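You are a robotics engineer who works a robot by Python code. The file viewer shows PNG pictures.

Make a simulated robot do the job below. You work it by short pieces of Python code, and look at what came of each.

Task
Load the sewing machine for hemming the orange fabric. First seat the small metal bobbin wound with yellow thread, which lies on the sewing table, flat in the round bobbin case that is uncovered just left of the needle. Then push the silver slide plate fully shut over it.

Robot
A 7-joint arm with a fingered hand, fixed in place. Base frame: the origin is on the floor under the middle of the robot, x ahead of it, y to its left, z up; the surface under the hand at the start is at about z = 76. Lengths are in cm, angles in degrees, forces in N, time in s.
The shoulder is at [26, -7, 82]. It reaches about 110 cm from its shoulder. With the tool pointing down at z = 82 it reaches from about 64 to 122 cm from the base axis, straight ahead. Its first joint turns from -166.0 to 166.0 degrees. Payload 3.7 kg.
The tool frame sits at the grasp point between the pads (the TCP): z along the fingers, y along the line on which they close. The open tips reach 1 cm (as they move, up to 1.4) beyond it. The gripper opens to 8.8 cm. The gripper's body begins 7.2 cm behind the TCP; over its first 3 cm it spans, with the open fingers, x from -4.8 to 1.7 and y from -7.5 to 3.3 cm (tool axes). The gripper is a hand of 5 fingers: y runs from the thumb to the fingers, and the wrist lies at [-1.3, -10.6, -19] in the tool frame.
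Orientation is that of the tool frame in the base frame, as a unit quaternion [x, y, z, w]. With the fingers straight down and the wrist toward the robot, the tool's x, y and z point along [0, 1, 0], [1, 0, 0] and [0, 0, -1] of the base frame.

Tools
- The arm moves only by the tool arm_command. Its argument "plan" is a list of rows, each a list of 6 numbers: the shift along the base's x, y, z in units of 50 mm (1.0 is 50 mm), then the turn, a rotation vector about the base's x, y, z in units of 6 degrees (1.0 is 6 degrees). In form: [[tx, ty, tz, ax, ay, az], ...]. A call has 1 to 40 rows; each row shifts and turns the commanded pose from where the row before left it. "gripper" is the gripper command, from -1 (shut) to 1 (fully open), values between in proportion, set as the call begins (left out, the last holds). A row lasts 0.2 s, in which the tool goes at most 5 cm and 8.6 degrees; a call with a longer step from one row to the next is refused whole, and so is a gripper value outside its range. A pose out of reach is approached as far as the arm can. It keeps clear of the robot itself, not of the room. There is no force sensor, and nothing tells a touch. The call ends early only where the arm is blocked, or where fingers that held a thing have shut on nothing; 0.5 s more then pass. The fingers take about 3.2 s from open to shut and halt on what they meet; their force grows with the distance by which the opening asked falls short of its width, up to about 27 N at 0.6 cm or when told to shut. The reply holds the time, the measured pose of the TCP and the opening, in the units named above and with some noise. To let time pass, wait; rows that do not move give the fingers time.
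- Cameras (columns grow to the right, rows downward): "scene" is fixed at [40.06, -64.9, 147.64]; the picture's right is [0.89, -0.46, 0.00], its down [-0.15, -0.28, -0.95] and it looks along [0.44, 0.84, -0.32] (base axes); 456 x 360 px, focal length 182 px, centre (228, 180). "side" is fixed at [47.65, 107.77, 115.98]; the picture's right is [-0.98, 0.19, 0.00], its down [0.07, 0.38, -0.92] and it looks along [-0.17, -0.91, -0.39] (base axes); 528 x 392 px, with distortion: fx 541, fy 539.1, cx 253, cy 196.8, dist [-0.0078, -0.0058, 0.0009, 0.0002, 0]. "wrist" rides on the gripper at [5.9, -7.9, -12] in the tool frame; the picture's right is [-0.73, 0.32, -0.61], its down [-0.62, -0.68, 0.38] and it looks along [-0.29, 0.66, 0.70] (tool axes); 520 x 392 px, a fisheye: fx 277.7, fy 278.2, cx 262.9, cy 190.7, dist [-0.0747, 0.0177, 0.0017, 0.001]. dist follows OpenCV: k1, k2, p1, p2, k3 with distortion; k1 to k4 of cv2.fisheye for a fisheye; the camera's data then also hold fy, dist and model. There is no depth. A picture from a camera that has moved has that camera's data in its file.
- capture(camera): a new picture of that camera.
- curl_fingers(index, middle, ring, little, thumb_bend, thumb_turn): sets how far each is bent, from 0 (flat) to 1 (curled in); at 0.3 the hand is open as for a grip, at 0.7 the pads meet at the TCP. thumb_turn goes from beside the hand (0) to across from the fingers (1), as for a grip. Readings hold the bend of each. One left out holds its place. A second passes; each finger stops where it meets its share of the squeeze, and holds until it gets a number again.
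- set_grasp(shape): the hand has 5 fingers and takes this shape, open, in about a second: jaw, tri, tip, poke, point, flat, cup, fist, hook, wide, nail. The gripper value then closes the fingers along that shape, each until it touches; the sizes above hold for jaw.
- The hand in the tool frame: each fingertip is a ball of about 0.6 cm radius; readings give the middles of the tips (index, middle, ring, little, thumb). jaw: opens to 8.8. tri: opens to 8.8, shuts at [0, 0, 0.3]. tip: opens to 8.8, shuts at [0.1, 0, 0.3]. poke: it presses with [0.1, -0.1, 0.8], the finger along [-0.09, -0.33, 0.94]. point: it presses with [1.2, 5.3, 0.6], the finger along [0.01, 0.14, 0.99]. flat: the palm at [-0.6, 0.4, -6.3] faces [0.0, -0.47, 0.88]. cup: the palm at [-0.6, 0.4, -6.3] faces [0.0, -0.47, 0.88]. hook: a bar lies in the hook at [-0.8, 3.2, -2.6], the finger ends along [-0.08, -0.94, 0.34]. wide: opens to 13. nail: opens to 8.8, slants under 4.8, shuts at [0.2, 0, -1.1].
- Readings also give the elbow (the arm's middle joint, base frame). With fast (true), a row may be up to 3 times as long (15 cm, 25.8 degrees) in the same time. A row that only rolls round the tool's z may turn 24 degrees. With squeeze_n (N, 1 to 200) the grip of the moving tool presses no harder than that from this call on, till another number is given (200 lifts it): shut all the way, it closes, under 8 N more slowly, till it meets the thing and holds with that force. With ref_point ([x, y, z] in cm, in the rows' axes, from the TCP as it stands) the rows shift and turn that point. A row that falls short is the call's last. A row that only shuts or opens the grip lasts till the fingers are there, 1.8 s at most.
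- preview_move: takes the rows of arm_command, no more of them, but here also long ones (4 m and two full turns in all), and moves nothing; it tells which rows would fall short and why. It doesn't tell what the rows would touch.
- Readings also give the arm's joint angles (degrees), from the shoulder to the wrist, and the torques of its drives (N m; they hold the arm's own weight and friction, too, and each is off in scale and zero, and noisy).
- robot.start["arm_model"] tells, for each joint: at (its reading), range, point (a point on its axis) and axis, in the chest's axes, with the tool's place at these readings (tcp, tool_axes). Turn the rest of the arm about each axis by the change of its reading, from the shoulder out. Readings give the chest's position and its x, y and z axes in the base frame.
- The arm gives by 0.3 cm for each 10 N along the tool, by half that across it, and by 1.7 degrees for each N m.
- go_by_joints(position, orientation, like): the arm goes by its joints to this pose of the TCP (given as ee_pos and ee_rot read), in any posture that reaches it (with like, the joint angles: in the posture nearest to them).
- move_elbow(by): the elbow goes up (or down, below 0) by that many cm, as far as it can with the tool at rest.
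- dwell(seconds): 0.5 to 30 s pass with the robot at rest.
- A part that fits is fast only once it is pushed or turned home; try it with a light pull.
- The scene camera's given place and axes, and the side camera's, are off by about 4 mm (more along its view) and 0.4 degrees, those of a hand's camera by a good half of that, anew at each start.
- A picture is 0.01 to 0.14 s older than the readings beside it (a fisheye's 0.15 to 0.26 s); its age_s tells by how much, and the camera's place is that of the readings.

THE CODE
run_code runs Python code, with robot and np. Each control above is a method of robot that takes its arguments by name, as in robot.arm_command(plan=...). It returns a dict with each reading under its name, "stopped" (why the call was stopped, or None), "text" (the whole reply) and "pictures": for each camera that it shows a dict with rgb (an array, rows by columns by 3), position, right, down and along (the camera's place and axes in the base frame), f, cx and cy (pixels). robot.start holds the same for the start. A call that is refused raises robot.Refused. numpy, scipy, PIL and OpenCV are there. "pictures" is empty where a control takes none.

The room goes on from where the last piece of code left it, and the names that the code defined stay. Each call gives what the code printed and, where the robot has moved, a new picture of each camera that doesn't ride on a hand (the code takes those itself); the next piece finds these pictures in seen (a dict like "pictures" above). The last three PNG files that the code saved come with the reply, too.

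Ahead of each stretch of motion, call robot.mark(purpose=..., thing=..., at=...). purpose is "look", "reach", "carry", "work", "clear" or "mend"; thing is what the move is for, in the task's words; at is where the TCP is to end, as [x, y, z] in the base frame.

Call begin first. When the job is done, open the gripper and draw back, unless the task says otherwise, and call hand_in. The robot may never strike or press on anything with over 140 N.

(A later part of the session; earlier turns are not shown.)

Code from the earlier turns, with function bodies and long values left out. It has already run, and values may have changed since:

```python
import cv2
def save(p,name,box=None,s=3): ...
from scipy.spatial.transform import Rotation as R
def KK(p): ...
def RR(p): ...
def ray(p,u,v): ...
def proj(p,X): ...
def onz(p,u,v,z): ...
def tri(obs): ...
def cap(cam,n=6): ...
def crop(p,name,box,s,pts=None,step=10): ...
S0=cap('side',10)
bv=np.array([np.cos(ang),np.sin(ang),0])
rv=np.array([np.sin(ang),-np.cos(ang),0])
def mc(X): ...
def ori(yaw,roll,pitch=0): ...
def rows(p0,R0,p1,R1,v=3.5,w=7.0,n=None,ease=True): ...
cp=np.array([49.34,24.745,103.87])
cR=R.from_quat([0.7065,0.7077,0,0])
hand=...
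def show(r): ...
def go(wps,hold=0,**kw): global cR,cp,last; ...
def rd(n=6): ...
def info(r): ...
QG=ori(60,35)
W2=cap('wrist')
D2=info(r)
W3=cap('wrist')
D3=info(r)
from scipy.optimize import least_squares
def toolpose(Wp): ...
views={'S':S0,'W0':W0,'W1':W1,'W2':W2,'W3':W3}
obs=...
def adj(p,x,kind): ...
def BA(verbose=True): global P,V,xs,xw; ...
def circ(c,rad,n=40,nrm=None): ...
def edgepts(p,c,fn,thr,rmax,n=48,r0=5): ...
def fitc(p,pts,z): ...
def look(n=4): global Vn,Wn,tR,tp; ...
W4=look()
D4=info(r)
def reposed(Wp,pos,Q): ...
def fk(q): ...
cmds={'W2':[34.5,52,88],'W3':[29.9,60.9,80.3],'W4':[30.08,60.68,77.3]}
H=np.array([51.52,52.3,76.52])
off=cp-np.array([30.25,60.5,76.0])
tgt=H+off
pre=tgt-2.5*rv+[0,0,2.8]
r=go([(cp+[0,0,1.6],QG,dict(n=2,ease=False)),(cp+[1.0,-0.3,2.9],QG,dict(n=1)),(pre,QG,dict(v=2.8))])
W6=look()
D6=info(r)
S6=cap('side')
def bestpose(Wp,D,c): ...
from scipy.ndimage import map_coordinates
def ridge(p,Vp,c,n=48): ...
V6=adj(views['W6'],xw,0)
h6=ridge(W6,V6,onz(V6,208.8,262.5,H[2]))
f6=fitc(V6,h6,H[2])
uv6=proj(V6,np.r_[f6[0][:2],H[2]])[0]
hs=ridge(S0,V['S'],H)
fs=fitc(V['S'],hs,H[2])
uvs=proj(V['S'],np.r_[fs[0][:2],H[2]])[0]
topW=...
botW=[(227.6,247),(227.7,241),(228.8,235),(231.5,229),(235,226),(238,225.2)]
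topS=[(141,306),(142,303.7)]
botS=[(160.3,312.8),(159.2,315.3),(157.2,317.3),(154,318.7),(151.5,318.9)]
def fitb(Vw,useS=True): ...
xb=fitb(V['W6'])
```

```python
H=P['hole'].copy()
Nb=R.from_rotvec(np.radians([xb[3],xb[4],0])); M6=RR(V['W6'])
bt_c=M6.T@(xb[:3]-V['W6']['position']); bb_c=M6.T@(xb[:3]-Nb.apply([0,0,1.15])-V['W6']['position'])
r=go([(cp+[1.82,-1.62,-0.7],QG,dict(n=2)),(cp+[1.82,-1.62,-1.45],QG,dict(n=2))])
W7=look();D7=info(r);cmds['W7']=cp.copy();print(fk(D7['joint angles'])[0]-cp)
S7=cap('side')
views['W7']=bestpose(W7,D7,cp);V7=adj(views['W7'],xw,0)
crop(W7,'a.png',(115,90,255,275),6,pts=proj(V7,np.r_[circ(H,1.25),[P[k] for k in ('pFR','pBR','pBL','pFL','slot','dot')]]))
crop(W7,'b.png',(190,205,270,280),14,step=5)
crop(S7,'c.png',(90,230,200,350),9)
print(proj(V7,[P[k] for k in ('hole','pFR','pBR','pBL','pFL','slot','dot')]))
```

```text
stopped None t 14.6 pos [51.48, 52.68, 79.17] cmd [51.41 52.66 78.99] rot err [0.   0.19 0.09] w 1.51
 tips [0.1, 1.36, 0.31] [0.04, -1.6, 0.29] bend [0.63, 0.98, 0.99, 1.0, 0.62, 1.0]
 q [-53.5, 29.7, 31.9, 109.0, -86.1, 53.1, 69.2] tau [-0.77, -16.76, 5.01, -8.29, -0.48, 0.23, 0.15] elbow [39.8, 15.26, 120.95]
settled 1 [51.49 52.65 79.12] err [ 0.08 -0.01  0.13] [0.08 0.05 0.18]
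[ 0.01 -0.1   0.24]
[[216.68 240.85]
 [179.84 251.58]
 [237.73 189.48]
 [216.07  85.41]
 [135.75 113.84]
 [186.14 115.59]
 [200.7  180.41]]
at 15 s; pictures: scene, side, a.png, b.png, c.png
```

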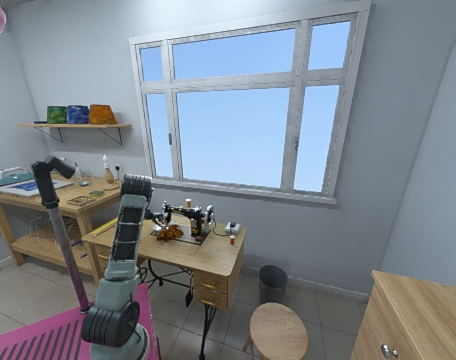

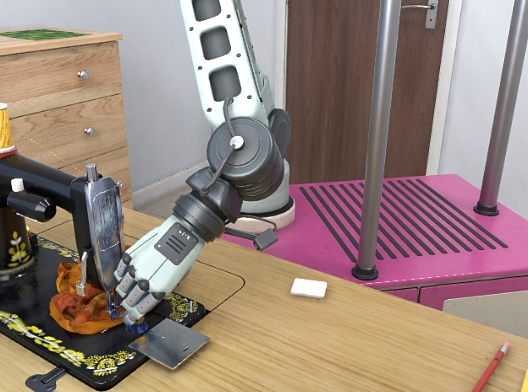

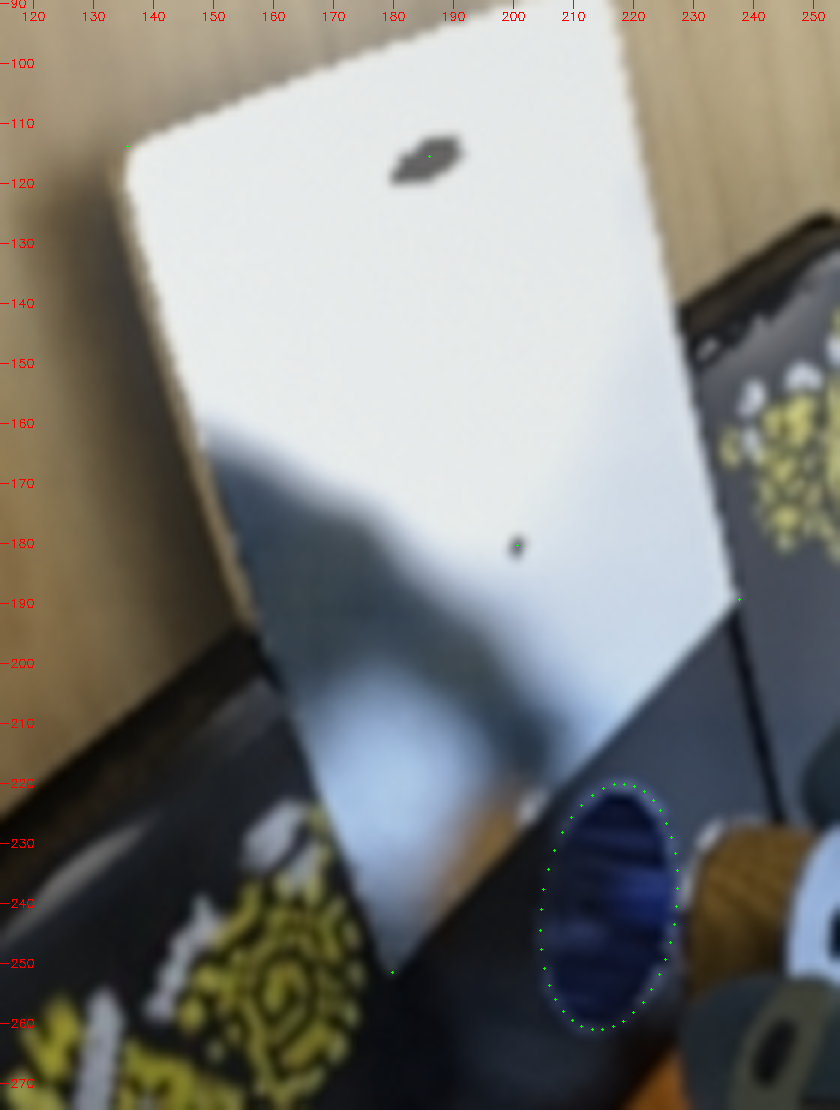

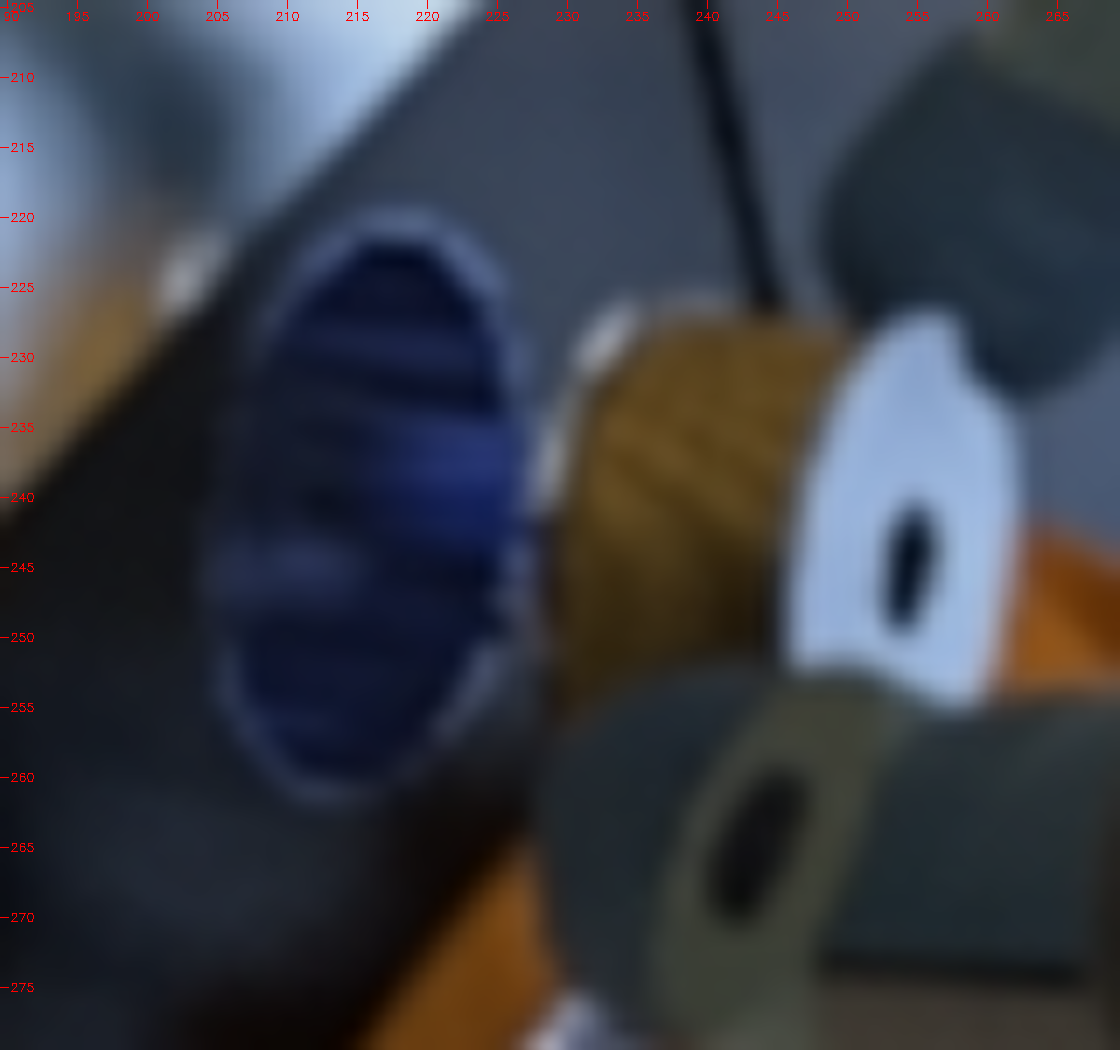

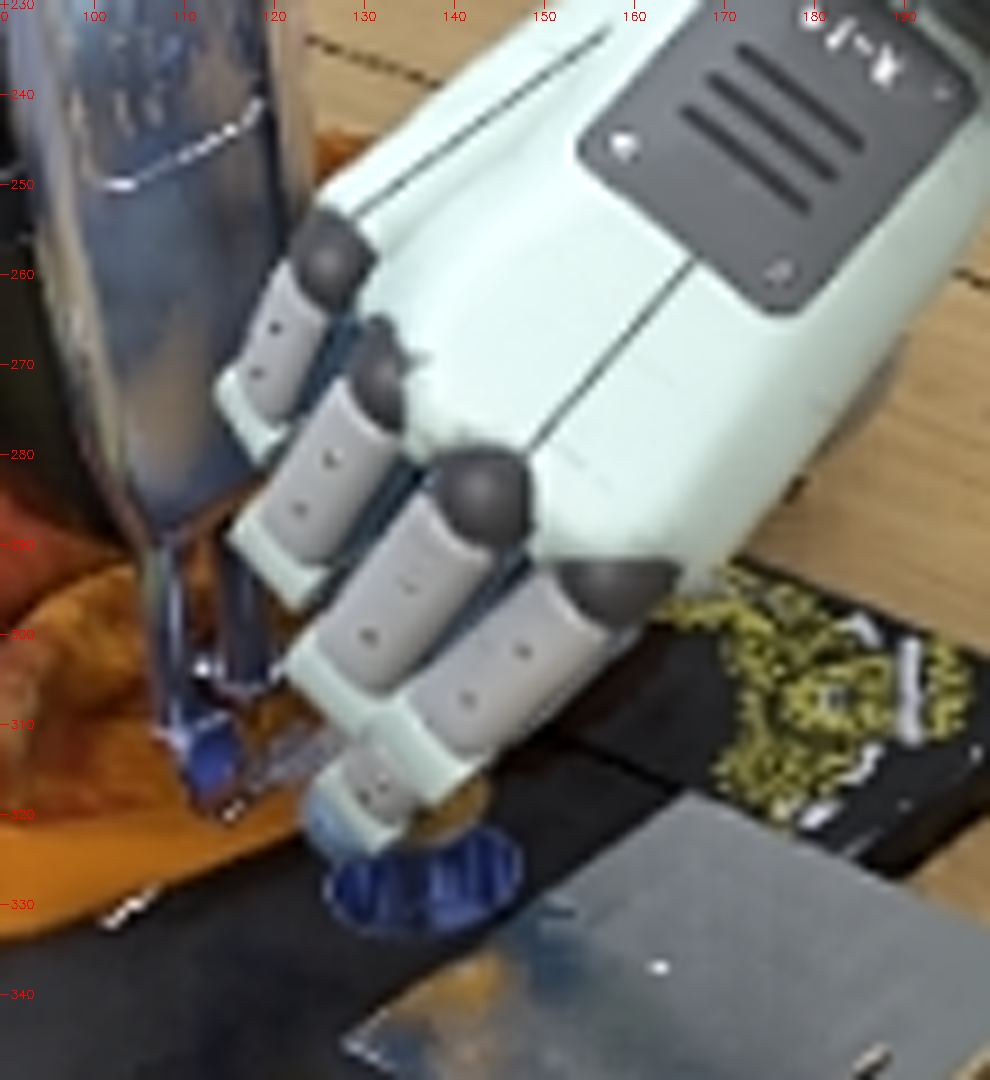

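```python
def pnp(Vp,ob):
    f=lambda x:np.concatenate([x/[.12,.12,.12,.1,.1,.1]]+[(proj(adj(Vp,x,0),P[k])[0]-[u,v])/s for k,u,v,s in ob])
    s=least_squares(f,np.zeros(6)); print('pnp',s.x,s.fun[6:].round(1)); return adj(Vp,s.x,0)
h7=ridge(W7,V7,H);f7=fitc(V7,h7,H[2]);print(f7);uv7=proj(V7,np.r_[f7[0][:2],H[2]])[0]
V7b=pnp(V7,[('hole',*uv7,.3),('dot',200.6,180.5,.3),('slot',185.6,116.1,.5),('pBR',237.7,189.7,.6),('pFL',135.3,114,.8),('pFR',179.8,252,1)])
bb=V7b['position']+RR(V7b)@bb_c; bt=V7b['position']+RR(V7b)@bt_c; print(bb,bt,H-bb)
crop(S7,'c.png',(118,303,158,338),24,step=5,pts=proj(V['S'],np.r_[circ(bb,1.025,nrm=Nb),circ(H,1.25)]))
```

```text
(array([51.57, 52.32,  1.25]), np.float64(0.024894122508065886))
pnp [ 0.01 -0.01  0.01 -0.01 -0.02  0.05] [-0.8  0.2  0.1  0.3  0.8 -0.6 -0.  -0.2  0.3  0.2  0.  -0.2]
[51.62 52.4  77.88] [51.61 52.43 79.03] [-0.08 -0.08 -1.31]
at 15 s; pictures: c.png
```

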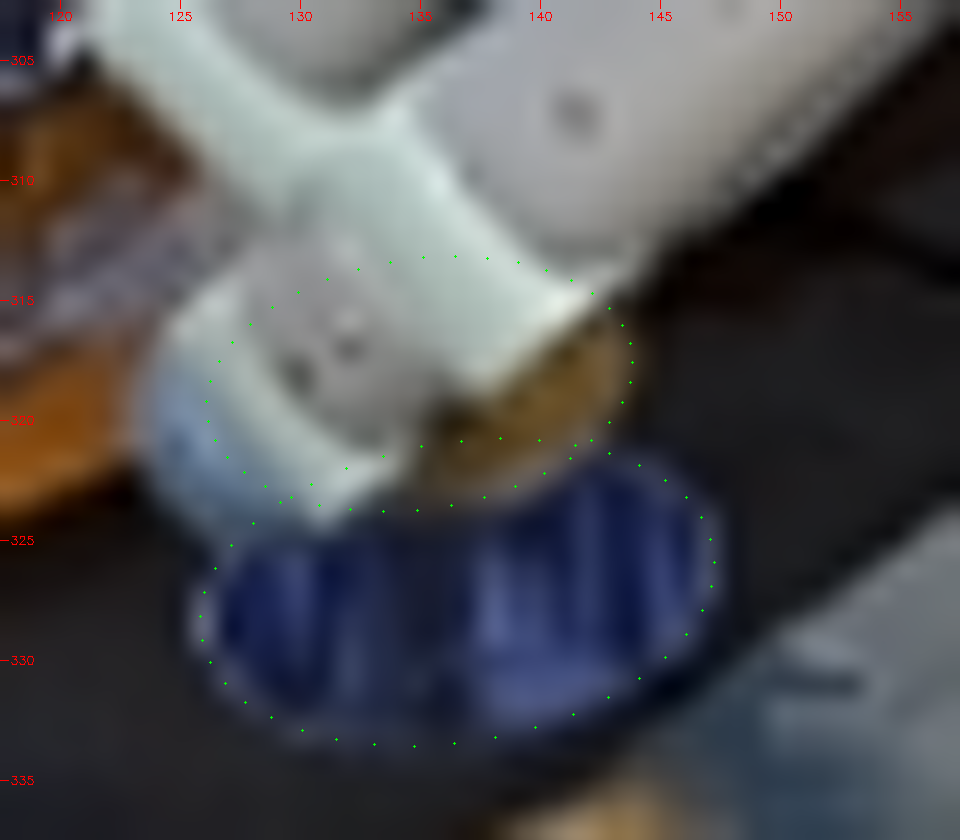

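```python
r=go([(cp+[-0.06,-0.08,-0.8],QG,dict(n=2)),(cp+[-0.06,-0.08,-1.56],QG,dict(n=3,ease=False))])
W8=look();D8=info(r);cmds['W8']=cp.copy();print(fk(D8['joint angles'])[0]-cp)
S8=cap('side')
V8=adj(bestpose(W8,D8,cp),xw,0)
def blob(p,uv,rad):
    u,v=int(round(uv[0])),int(round(uv[1]));g=p['rgb'][v-rad:v+rad+1,u-rad:u+rad+1].astype(float).mean(2);w=np.clip(np.median(g)-g-.35*(np.median(g)-g.min()),0,None);yy,xx=np.mgrid[-rad:rad+1,-rad:rad+1]
    return u+(w*xx).sum()/w.sum(),v+(w*yy).sum()/w.sum()
V8b=pnp(V8,[('dot',*blob(W8,proj(V8,P['dot'])[0],7),.3),('slot',*blob(W8,proj(V8,P['slot'])[0],12),.5)])
bb=V8b['position']+RR(V8b)@bb_c; print(bb,H-bb)
crop(W8,'a.png',(140,70,290,280),5,pts=proj(V8b,np.r_[circ(H,1.25),[P[k] for k in ('pFR','pBR','pBL','pFL','slot','dot')]]))
crop(W8,'b.png',(200,205,280,280),14,step=5,pts=proj(V8b,circ(H,1.25)))
crop(S8,'c.png',(112,303,158,343),22,step=5)
```

```text
stopped None t 15.9 pos [51.39, 52.5, 77.65] cmd [51.35 52.58 77.43] rot err [ 0.04  0.18 -0.01] w 1.51
 tips [-0.06, 1.29, 0.43] [0.04, -1.6, 0.29] bend [0.63, 0.98, 0.99, 1.0, 0.62, 1.0]
 q [-54.1, 30.8, 31.3, 109.7, -87.9, 53.0, 71.5] tau [-1.18, -16.61, 5.01, -6.95, -0.23, -0.01, 0.17] elbow [40.06, 16.09, 120.26]
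settled 1 [51.34 52.58 77.57] err [-0.01  0.    0.14] [0.11 0.08 0.14]
[-0.06 -0.04  0.33]
pnp [ 0.15 -0.25  0.24  0.08  0.09 -0.12] [ 3.4 -1.8 -5.   2.4]
[51.73 52.63 76.38] [-0.19 -0.31  0.19]
at 16 s; pictures: scene, side, a.png, b.png, c.png
```

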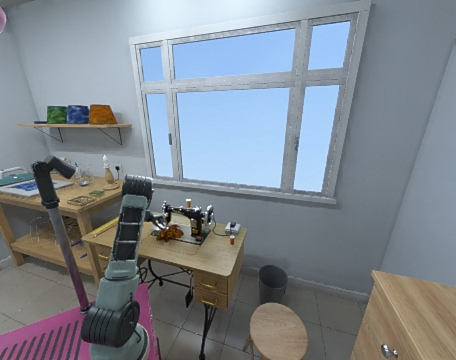

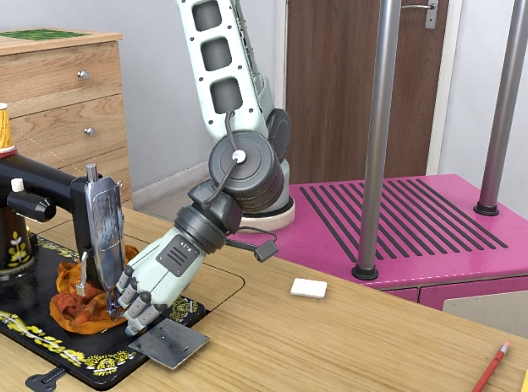

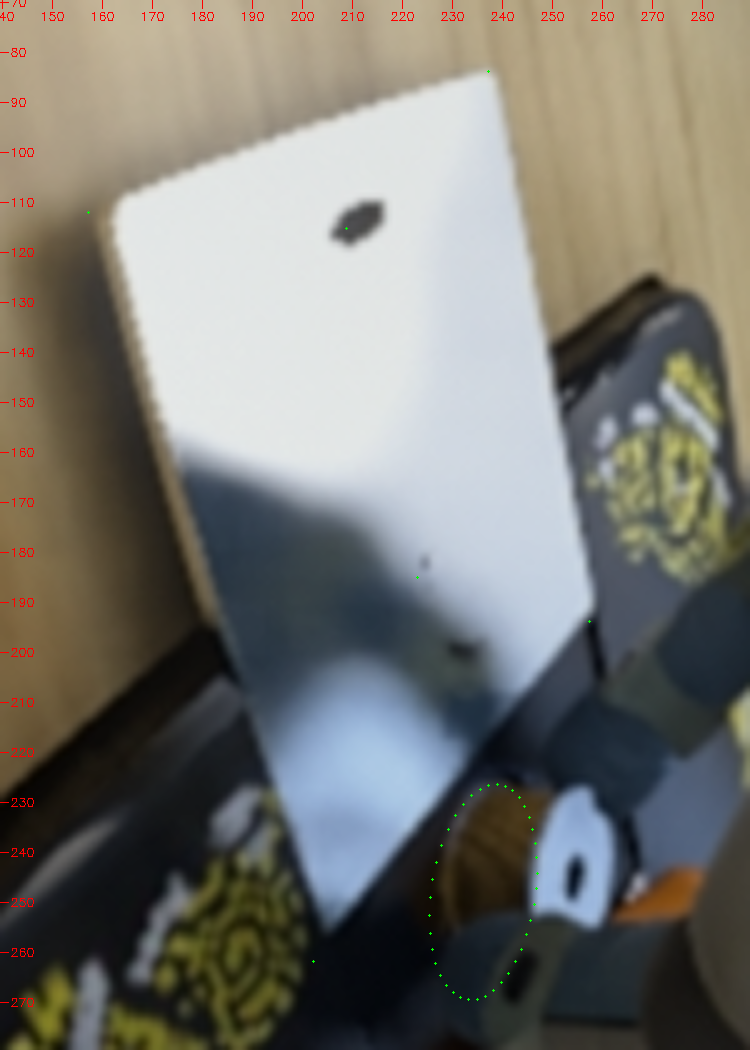

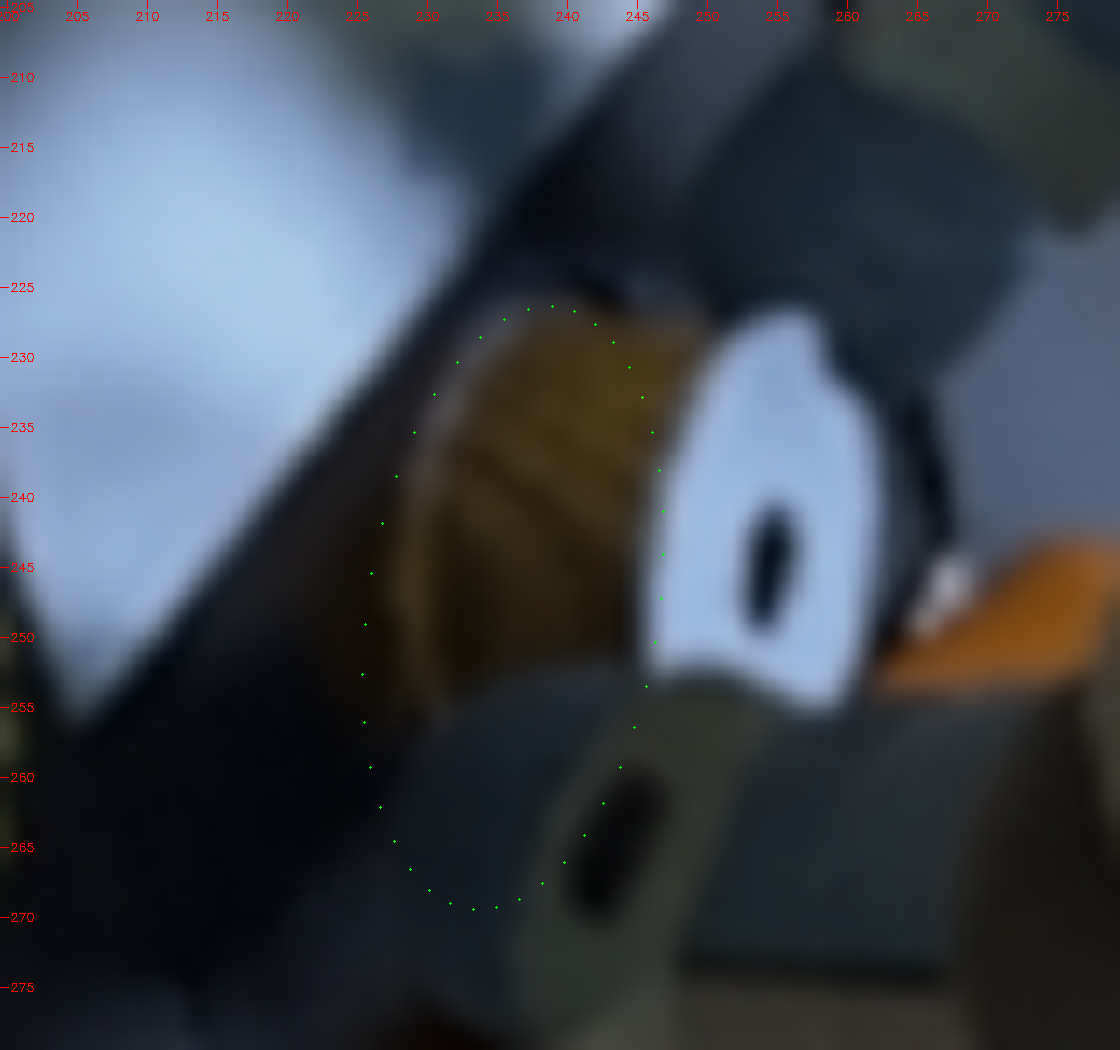

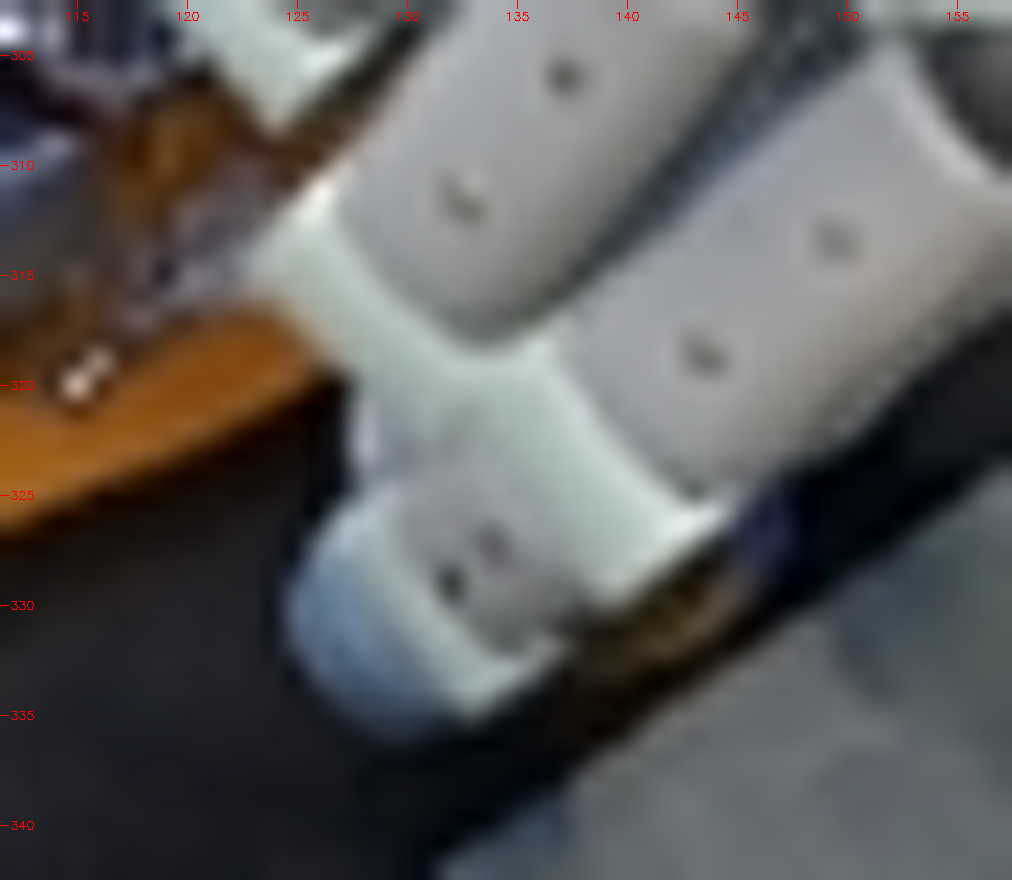

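```python
V8b=pnp(V8,[('dot',224.5,182.1,.3),('slot',211.1,114,.5),('pBR',258.6,192,.6),('pFL',162,109.5,.8),('pBL',238.3,83,.7),('pFR',204.8,257.8,.8)])
bb=V8b['position']+RR(V8b)@bb_c; print(bb,H-bb)
tp8=np.mean([cp,D8['ee_pos'],tp],0)+V8b['position']-V8['position']
print([mc(tp8+QG.apply(t)) for t in D8['fingertips']])
Wg=dict(W8);Wg['rgb']=(255*(W8['rgb']/255.)**.5).astype(np.uint8)
crop(Wg,'b.png',(210,210,275,280),15,step=5,pts=proj(V8b,circ(H,1.25)))
Wg=dict(W7);Wg['rgb']=(255*(W7['rgb']/255.)**.5).astype(np.uint8)
crop(Wg,'a.png',(210,210,275,280),15,step=5)
Sg=dict(S8);Sg['rgb']=(255*(S8['rgb']/255.)**.5).astype(np.uint8)
crop(Sg,'c.png',(118,310,158,343),22,step=5,pts=proj(V['S'],circ(H,1.25)))
```

```text
pnp [ 0.1  -0.11 -0.02  0.06  0.04 -0.01] [ 0.9  0.4 -0.2 -0.6 -0.3 -1.2 -1.   0.8  0.3  0.2 -0.5 -0.3]
[51.52 52.42 76.44] [ 0.03 -0.1   0.13]
[array([-0.43,  1.43,  0.76]), array([-2.24, -0.74,  5.24]), array([-1.34, -0.65,  6.45]), array([-0.91, -0.59,  7.49]), array([ 0.16, -1.4 ,  0.82])]
at 16 s; pictures: b.png, a.png, c.png
```

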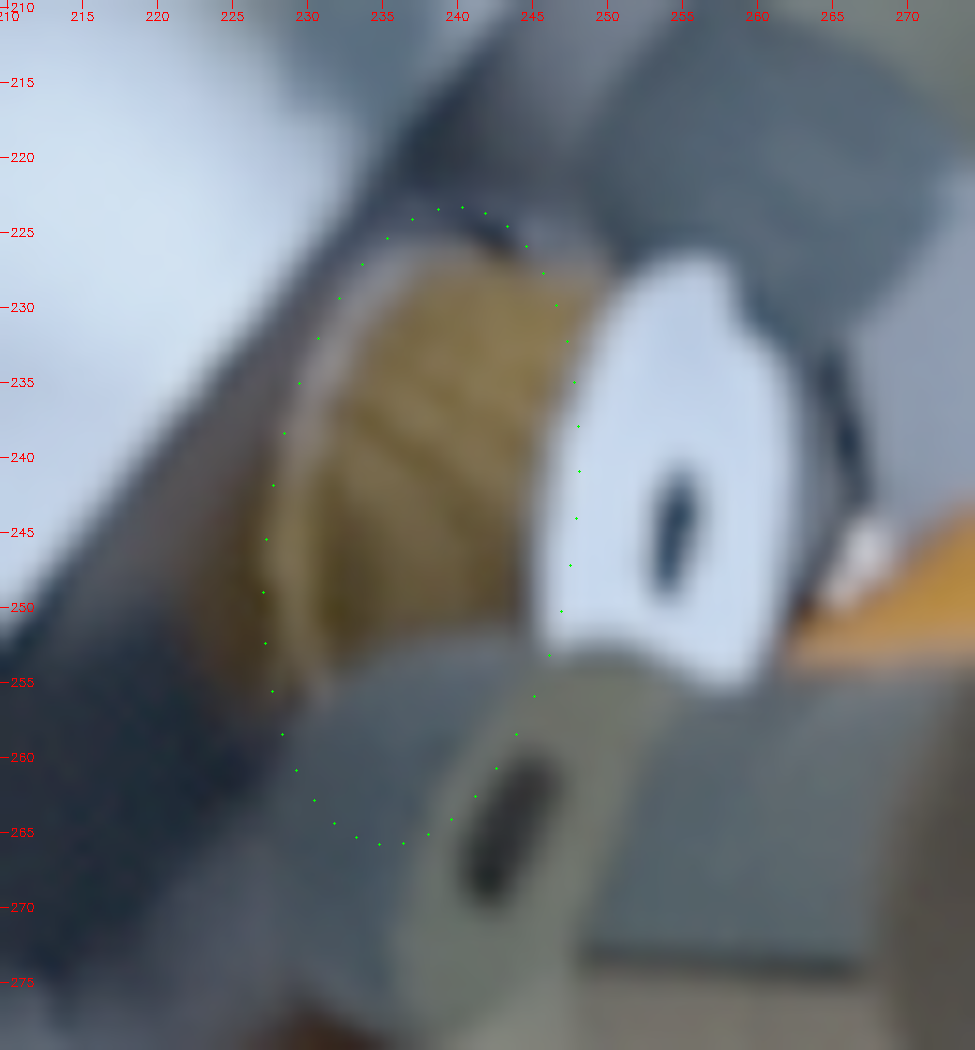

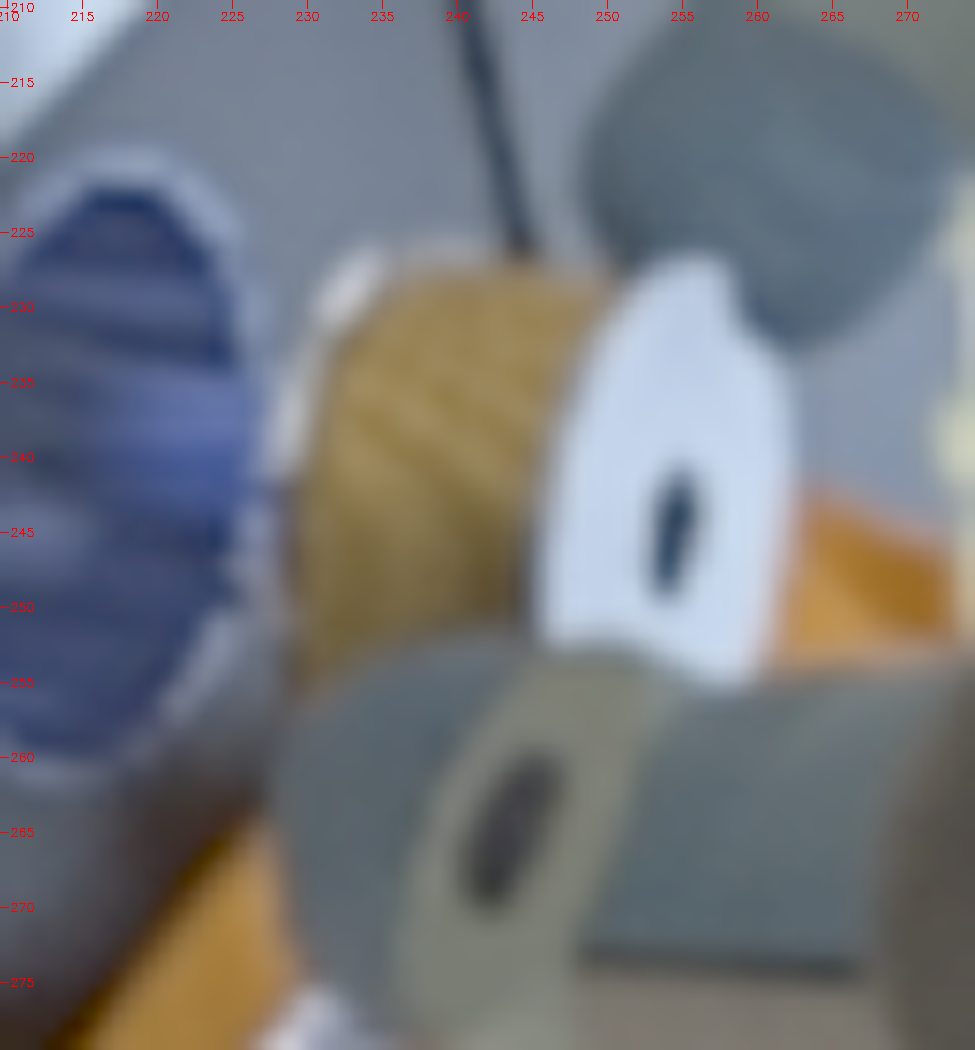

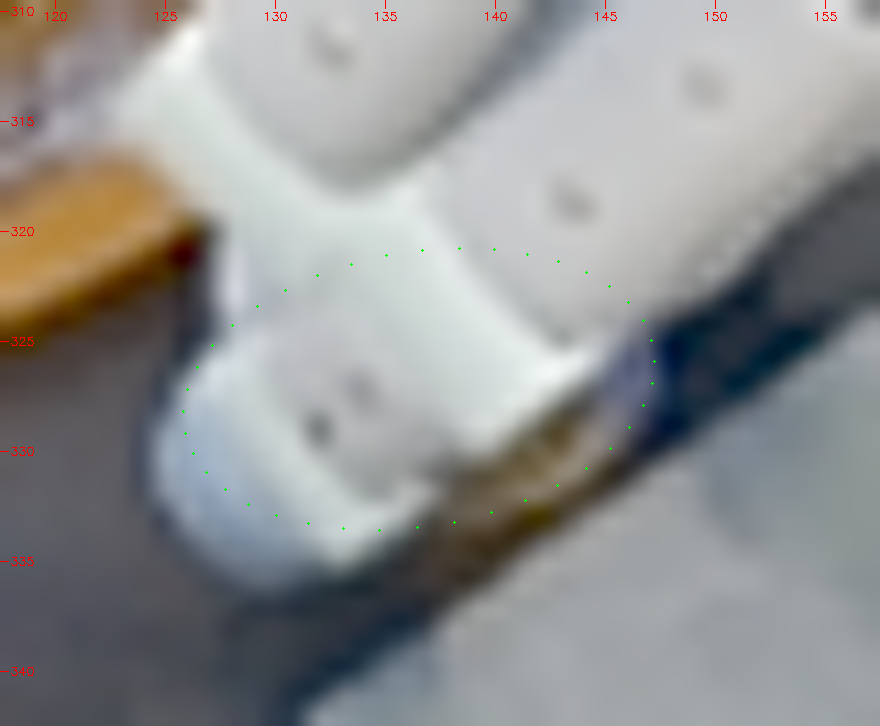

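```python
robot.mark(purpose='clear',thing='bobbin',at=[float(x) for x in cp+[0,-0.05,0]])
r=go([(cp+[0,-0.05,0],QG,dict(n=1))],hold=3,gripper=-0.33)
W9=look();D9=info(r)
S9=cap('side')
def gam(p,g=.55):
    q=dict(p);q['rgb']=(255*(p['rgb']/255.)**g).astype(np.uint8);return q
crop(gam(W9),'b.png',(195,195,285,290),11,step=5,pts=proj(V8b,circ(H,1.25)))
crop(gam(S9),'c.png',(118,310,158,343),22,step=5,pts=proj(V['S'],circ(H,1.25)))
```

```text
stopped None t 18.0 pos [51.38, 52.47, 77.63] cmd [51.35 52.53 77.43] rot err [ 0.17  0.15 -0.09] w 2.67
 tips [0.1, 1.72, 0.26] [0.02, -1.67, 0.24] bend [0.6, 0.96, 0.98, 0.99, 0.59, 1.0]
 q [-54.0, 30.8, 31.3, 109.7, -87.9, 53.0, 71.5] tau [-0.62, -17.22, 4.89, -7.67, -0.45, 0.2, 0.14] elbow [40.06, 16.09, 120.26]
settled 1 [51.34 52.55 77.55] err [-0.01  0.02  0.12] [0.09 0.15 0.13]
at 18 s; pictures: scene, side, b.png, c.png
```

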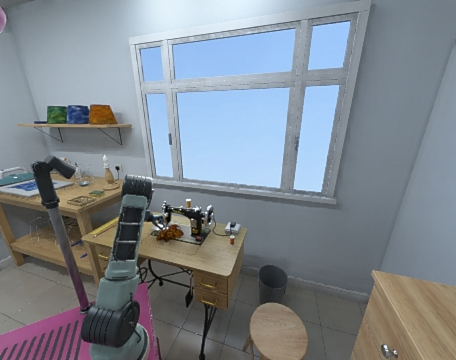

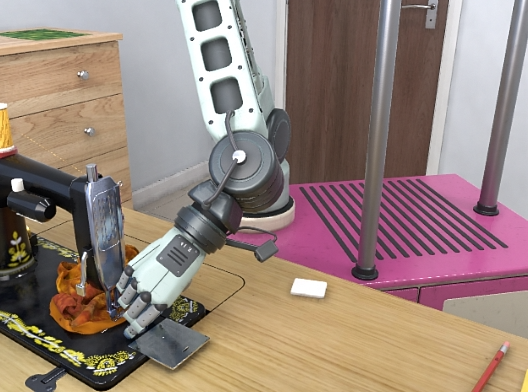

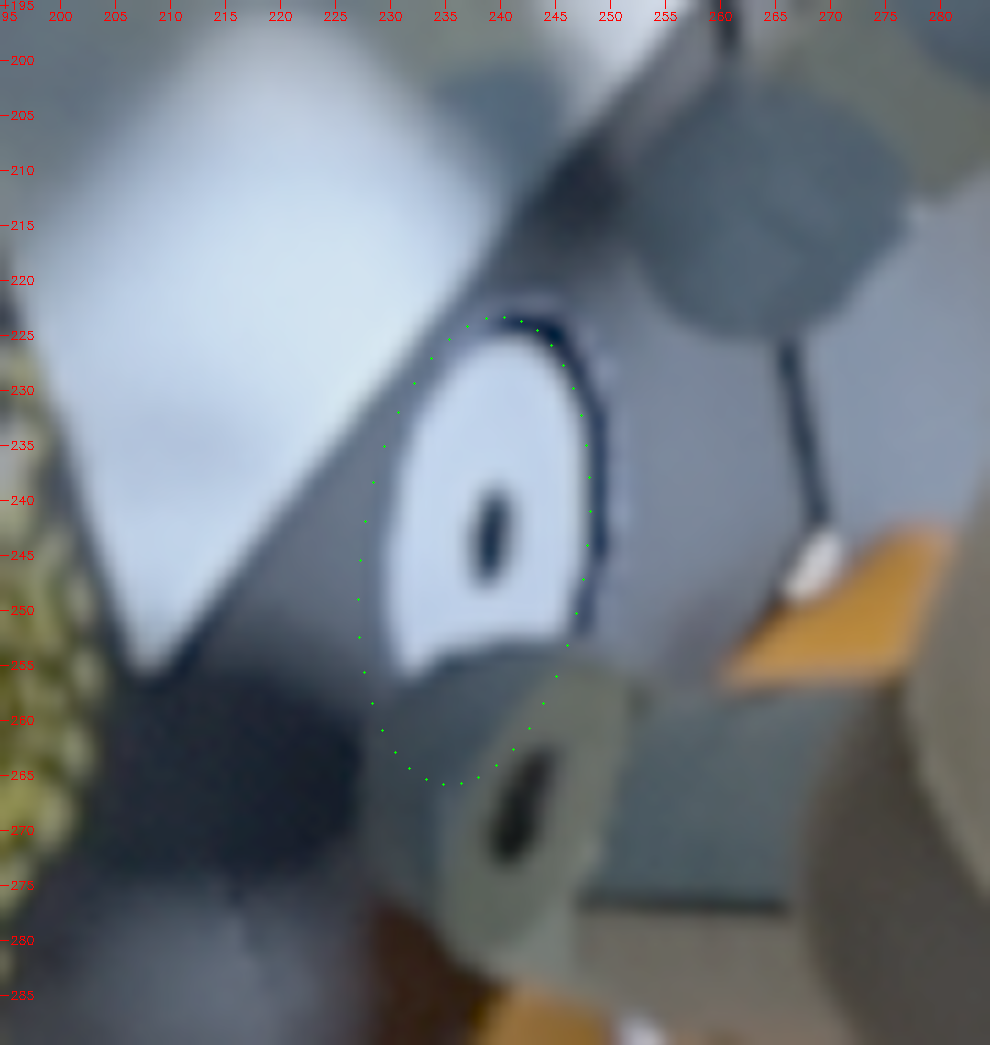

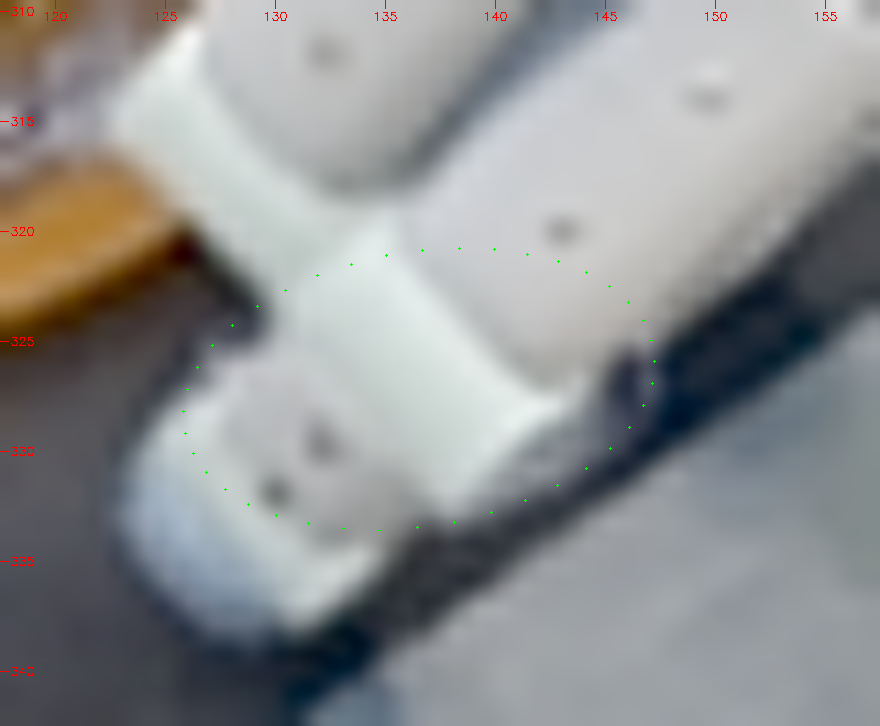

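```python
QP=ori(45,35)
def mp(r_,b_,z): X=H+r_*rv+b_*bv; X[2]=z; return X
print([mc(P[k]) for k in ('pFR','pBR','pBL','pFL','bedc')])
st=mp(-10.1,0,77.15)
robot.mark(purpose='reach',thing='slide plate',at=[float(x) for x in st])
r=go([(cp+[-0.1,0.1,1.2],QG,dict(n=2)),(mp(-2,0,79.5),ori(57,35),dict(n=1)),(mp(-8.6,0,79.5),ori(47,35),dict(n=3,ease=False)),(mp(-10.0,0,78.7),QP,dict(n=1)),(st,QP,dict(n=2))])
W10=look();D10=info(r);S10=cap('side')
def bestpose(Wp,D,c):
    p=np.mean([c,D['ee_pos'],toolpose(Wp)[0]],0)
    return reposed(Wp,p,R.from_quat([cR.as_quat(),D['R'].as_quat(),toolpose(Wp)[1].as_quat()]).mean())
V10=adj(bestpose(W10,D10,cp),xw,0)
ks=('hole','pFR','pBR','pBL','pFL','slot','dot');print(proj(V10,[P[k] for k in ks]))
crop(gam(W10,.8),'a.png',(190,180,330,330),7,pts=proj(V10,np.r_[circ(H,1.25),[P[k] for k in ks]]))
crop(S10,'c.png',(95,285,235,380),9,pts=proj(V['S'],circ(H,1.25)))
crop(S10,'b.png',(120,312,155,340),24,step=5)
print([mc(t) for t in D10['tips'][[0,4]]])
```

```text
[array([-1.76, -3.22,  0.23]), array([-1.8 ,  3.2 ,  0.23]), array([-8.58,  3.16,  0.24]), array([-8.57, -3.16,  0.23]), array([-4.58, -8.26, -0.56])]
stopped None t 20.2 pos [44.18, 59.47, 77.13] cmd [44.4  59.46 77.15] rot err [-0.28  0.25  0.03] w 2.93
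 tips [0.0, 2.11, 0.33] [0.01, -2.3, 0.3] bend [0.56, 0.93, 0.95, 0.96, 0.57, 1.0]
 q [-65.5, 40.8, 31.6, 92.6, -76.6, 72.4, 73.6] tau [-0.57, -21.18, 6.69, -8.21, -0.55, 0.17, 0.15] elbow [37.55, 24.14, 114.85]
settled 1 [44.24 59.36 77.18] err [-0.16 -0.1   0.03] [-0.18  0.17  0.12]
[[281.28 308.49]
 [266.79 335.9 ]
 [290.93 268.17]
 [273.5  215.77]
 [238.13 298.99]
 [261.65 263.97]
 [273.   289.75]]
[array([-10.08,   1.96,   0.28]), array([-10.1 ,  -2.45,   0.32])]
at 20 s; pictures: scene, side, a.png, c.png, b.png
```

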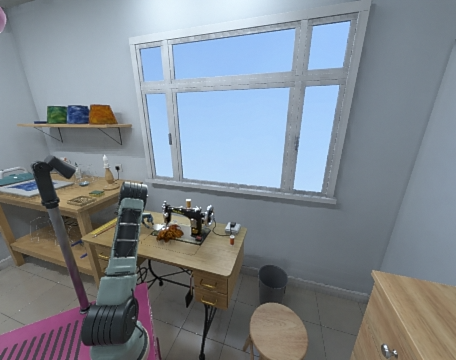

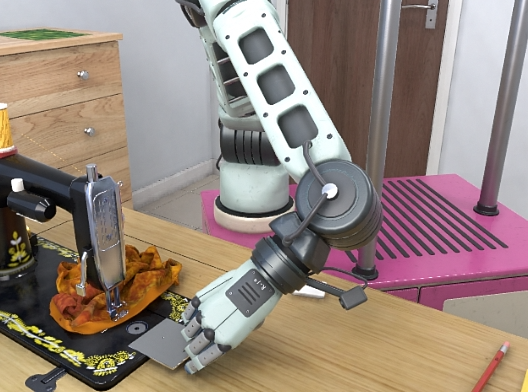

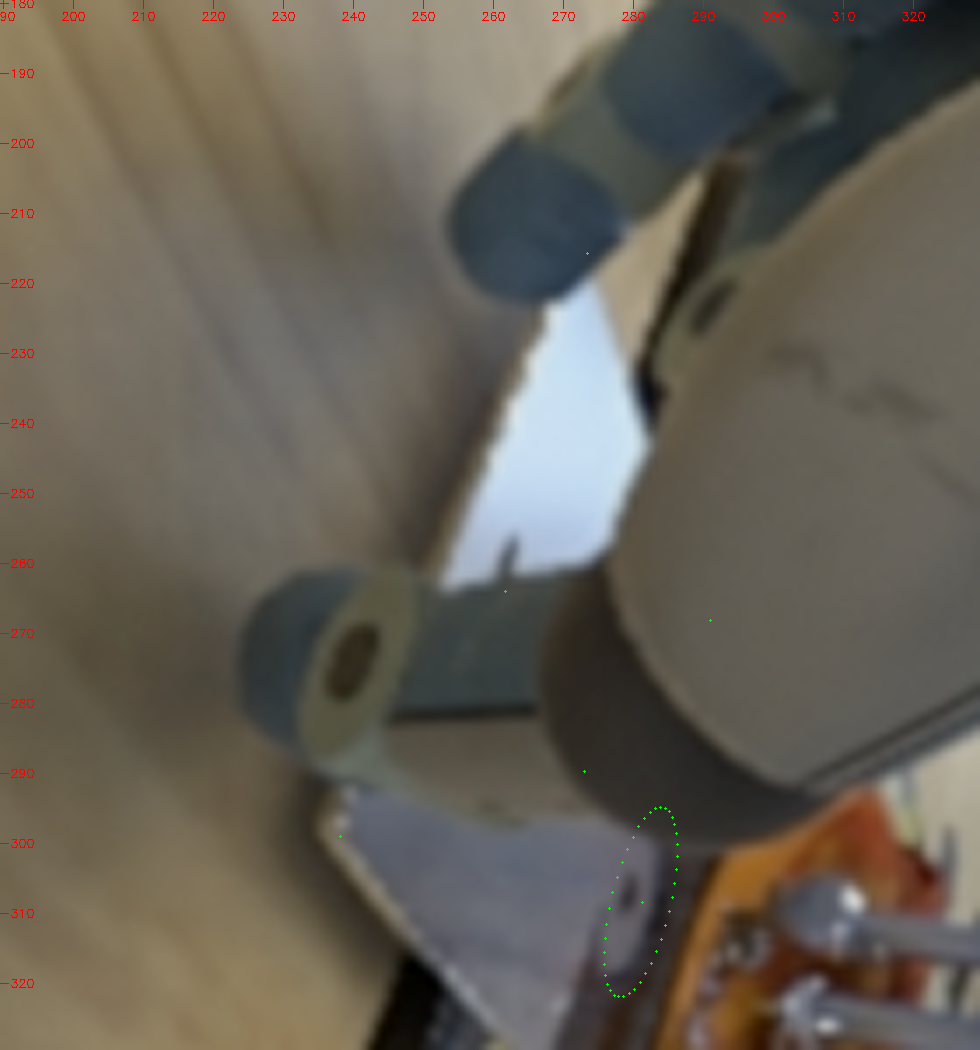

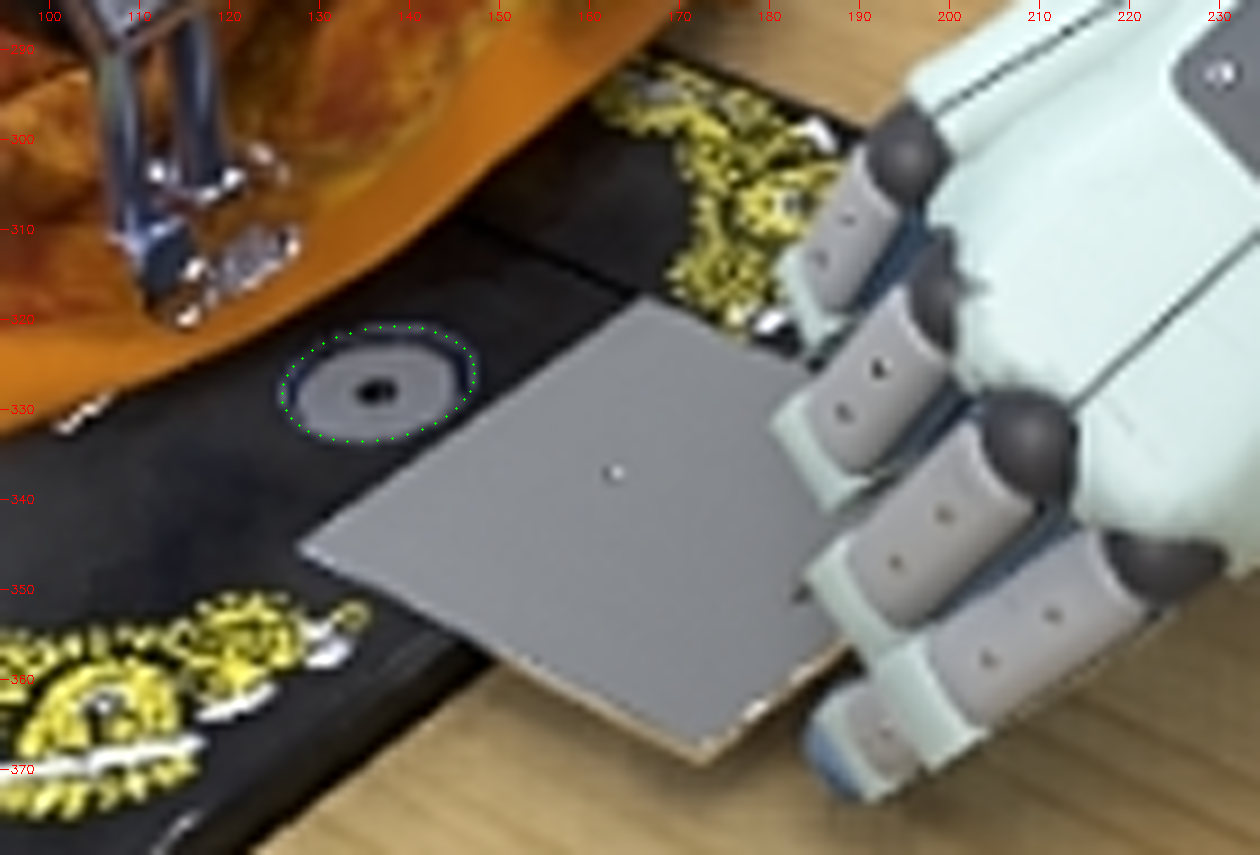

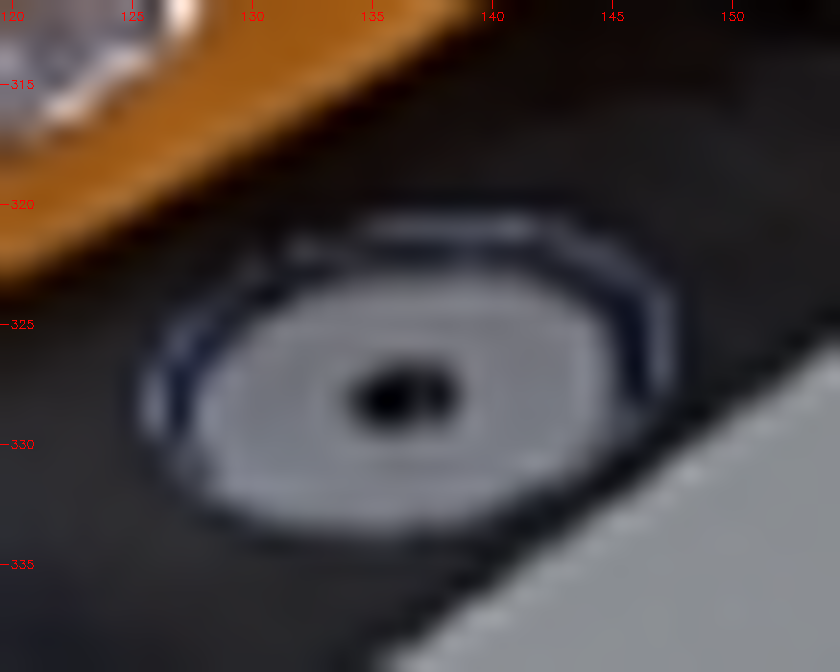

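```python
en=mp(-5.15,0.1,77.22)
robot.mark(purpose='work',thing='slide plate',at=[float(x) for x in en])
r=go([(en,QP,dict(v=0.55))])
W11=look();D11=info(r);S11=cap('side')
V11=adj(bestpose(W11,D11,cp),xw,0)
crop(gam(W11,.8),'a.png',(190,180,330,330),7)
crop(S11,'c.png',(85,280,215,370),9)
print([mc(t) for t in D11['tips'][[0,4]]])
for d in (3.6,3.8,4,4.2): print(d,proj(V['S'],[P[k]+d*rv for k in ('pFR','pBR','pBL','dot')]).ravel())
```

```text
stopped None t 22.9 pos [47.9, 55.96, 77.32] cmd [47.97 56.03 77.22] rot err [-0.28  0.25  0.03] w 2.95
 tips [0.03, 2.02, 0.34] [0.01, -2.15, 0.14] bend [0.56, 0.93, 0.95, 0.96, 0.56, 1.0]
 q [-61.4, 37.3, 30.7, 98.4, -77.6, 68.3, 74.2] tau [-0.72, -19.09, 5.25, -7.64, -0.46, 0.39, 0.16] elbow [39.08, 21.29, 116.87]
settled 1 [47.88 56.01 77.32] err [-0.09 -0.02  0.1 ] [-0.21  0.25  0.28]
[array([-4.98,  2.02,  0.44]), array([-5.08, -2.15,  0.64])]
3.6 [144.77 307.55 105.32 333.78 147.71 355.54 140.43 326.13]
3.8 [143.63 307.02 104.15 333.17 146.39 354.86 139.23 325.55]
4 [142.48 306.5  102.98 332.56 145.08 354.17 138.03 324.96]
4.2 [141.34 305.97 101.82 331.95 143.78 353.49 136.83 324.38]
at 23 s; pictures: scene, side, a.png, c.png
```

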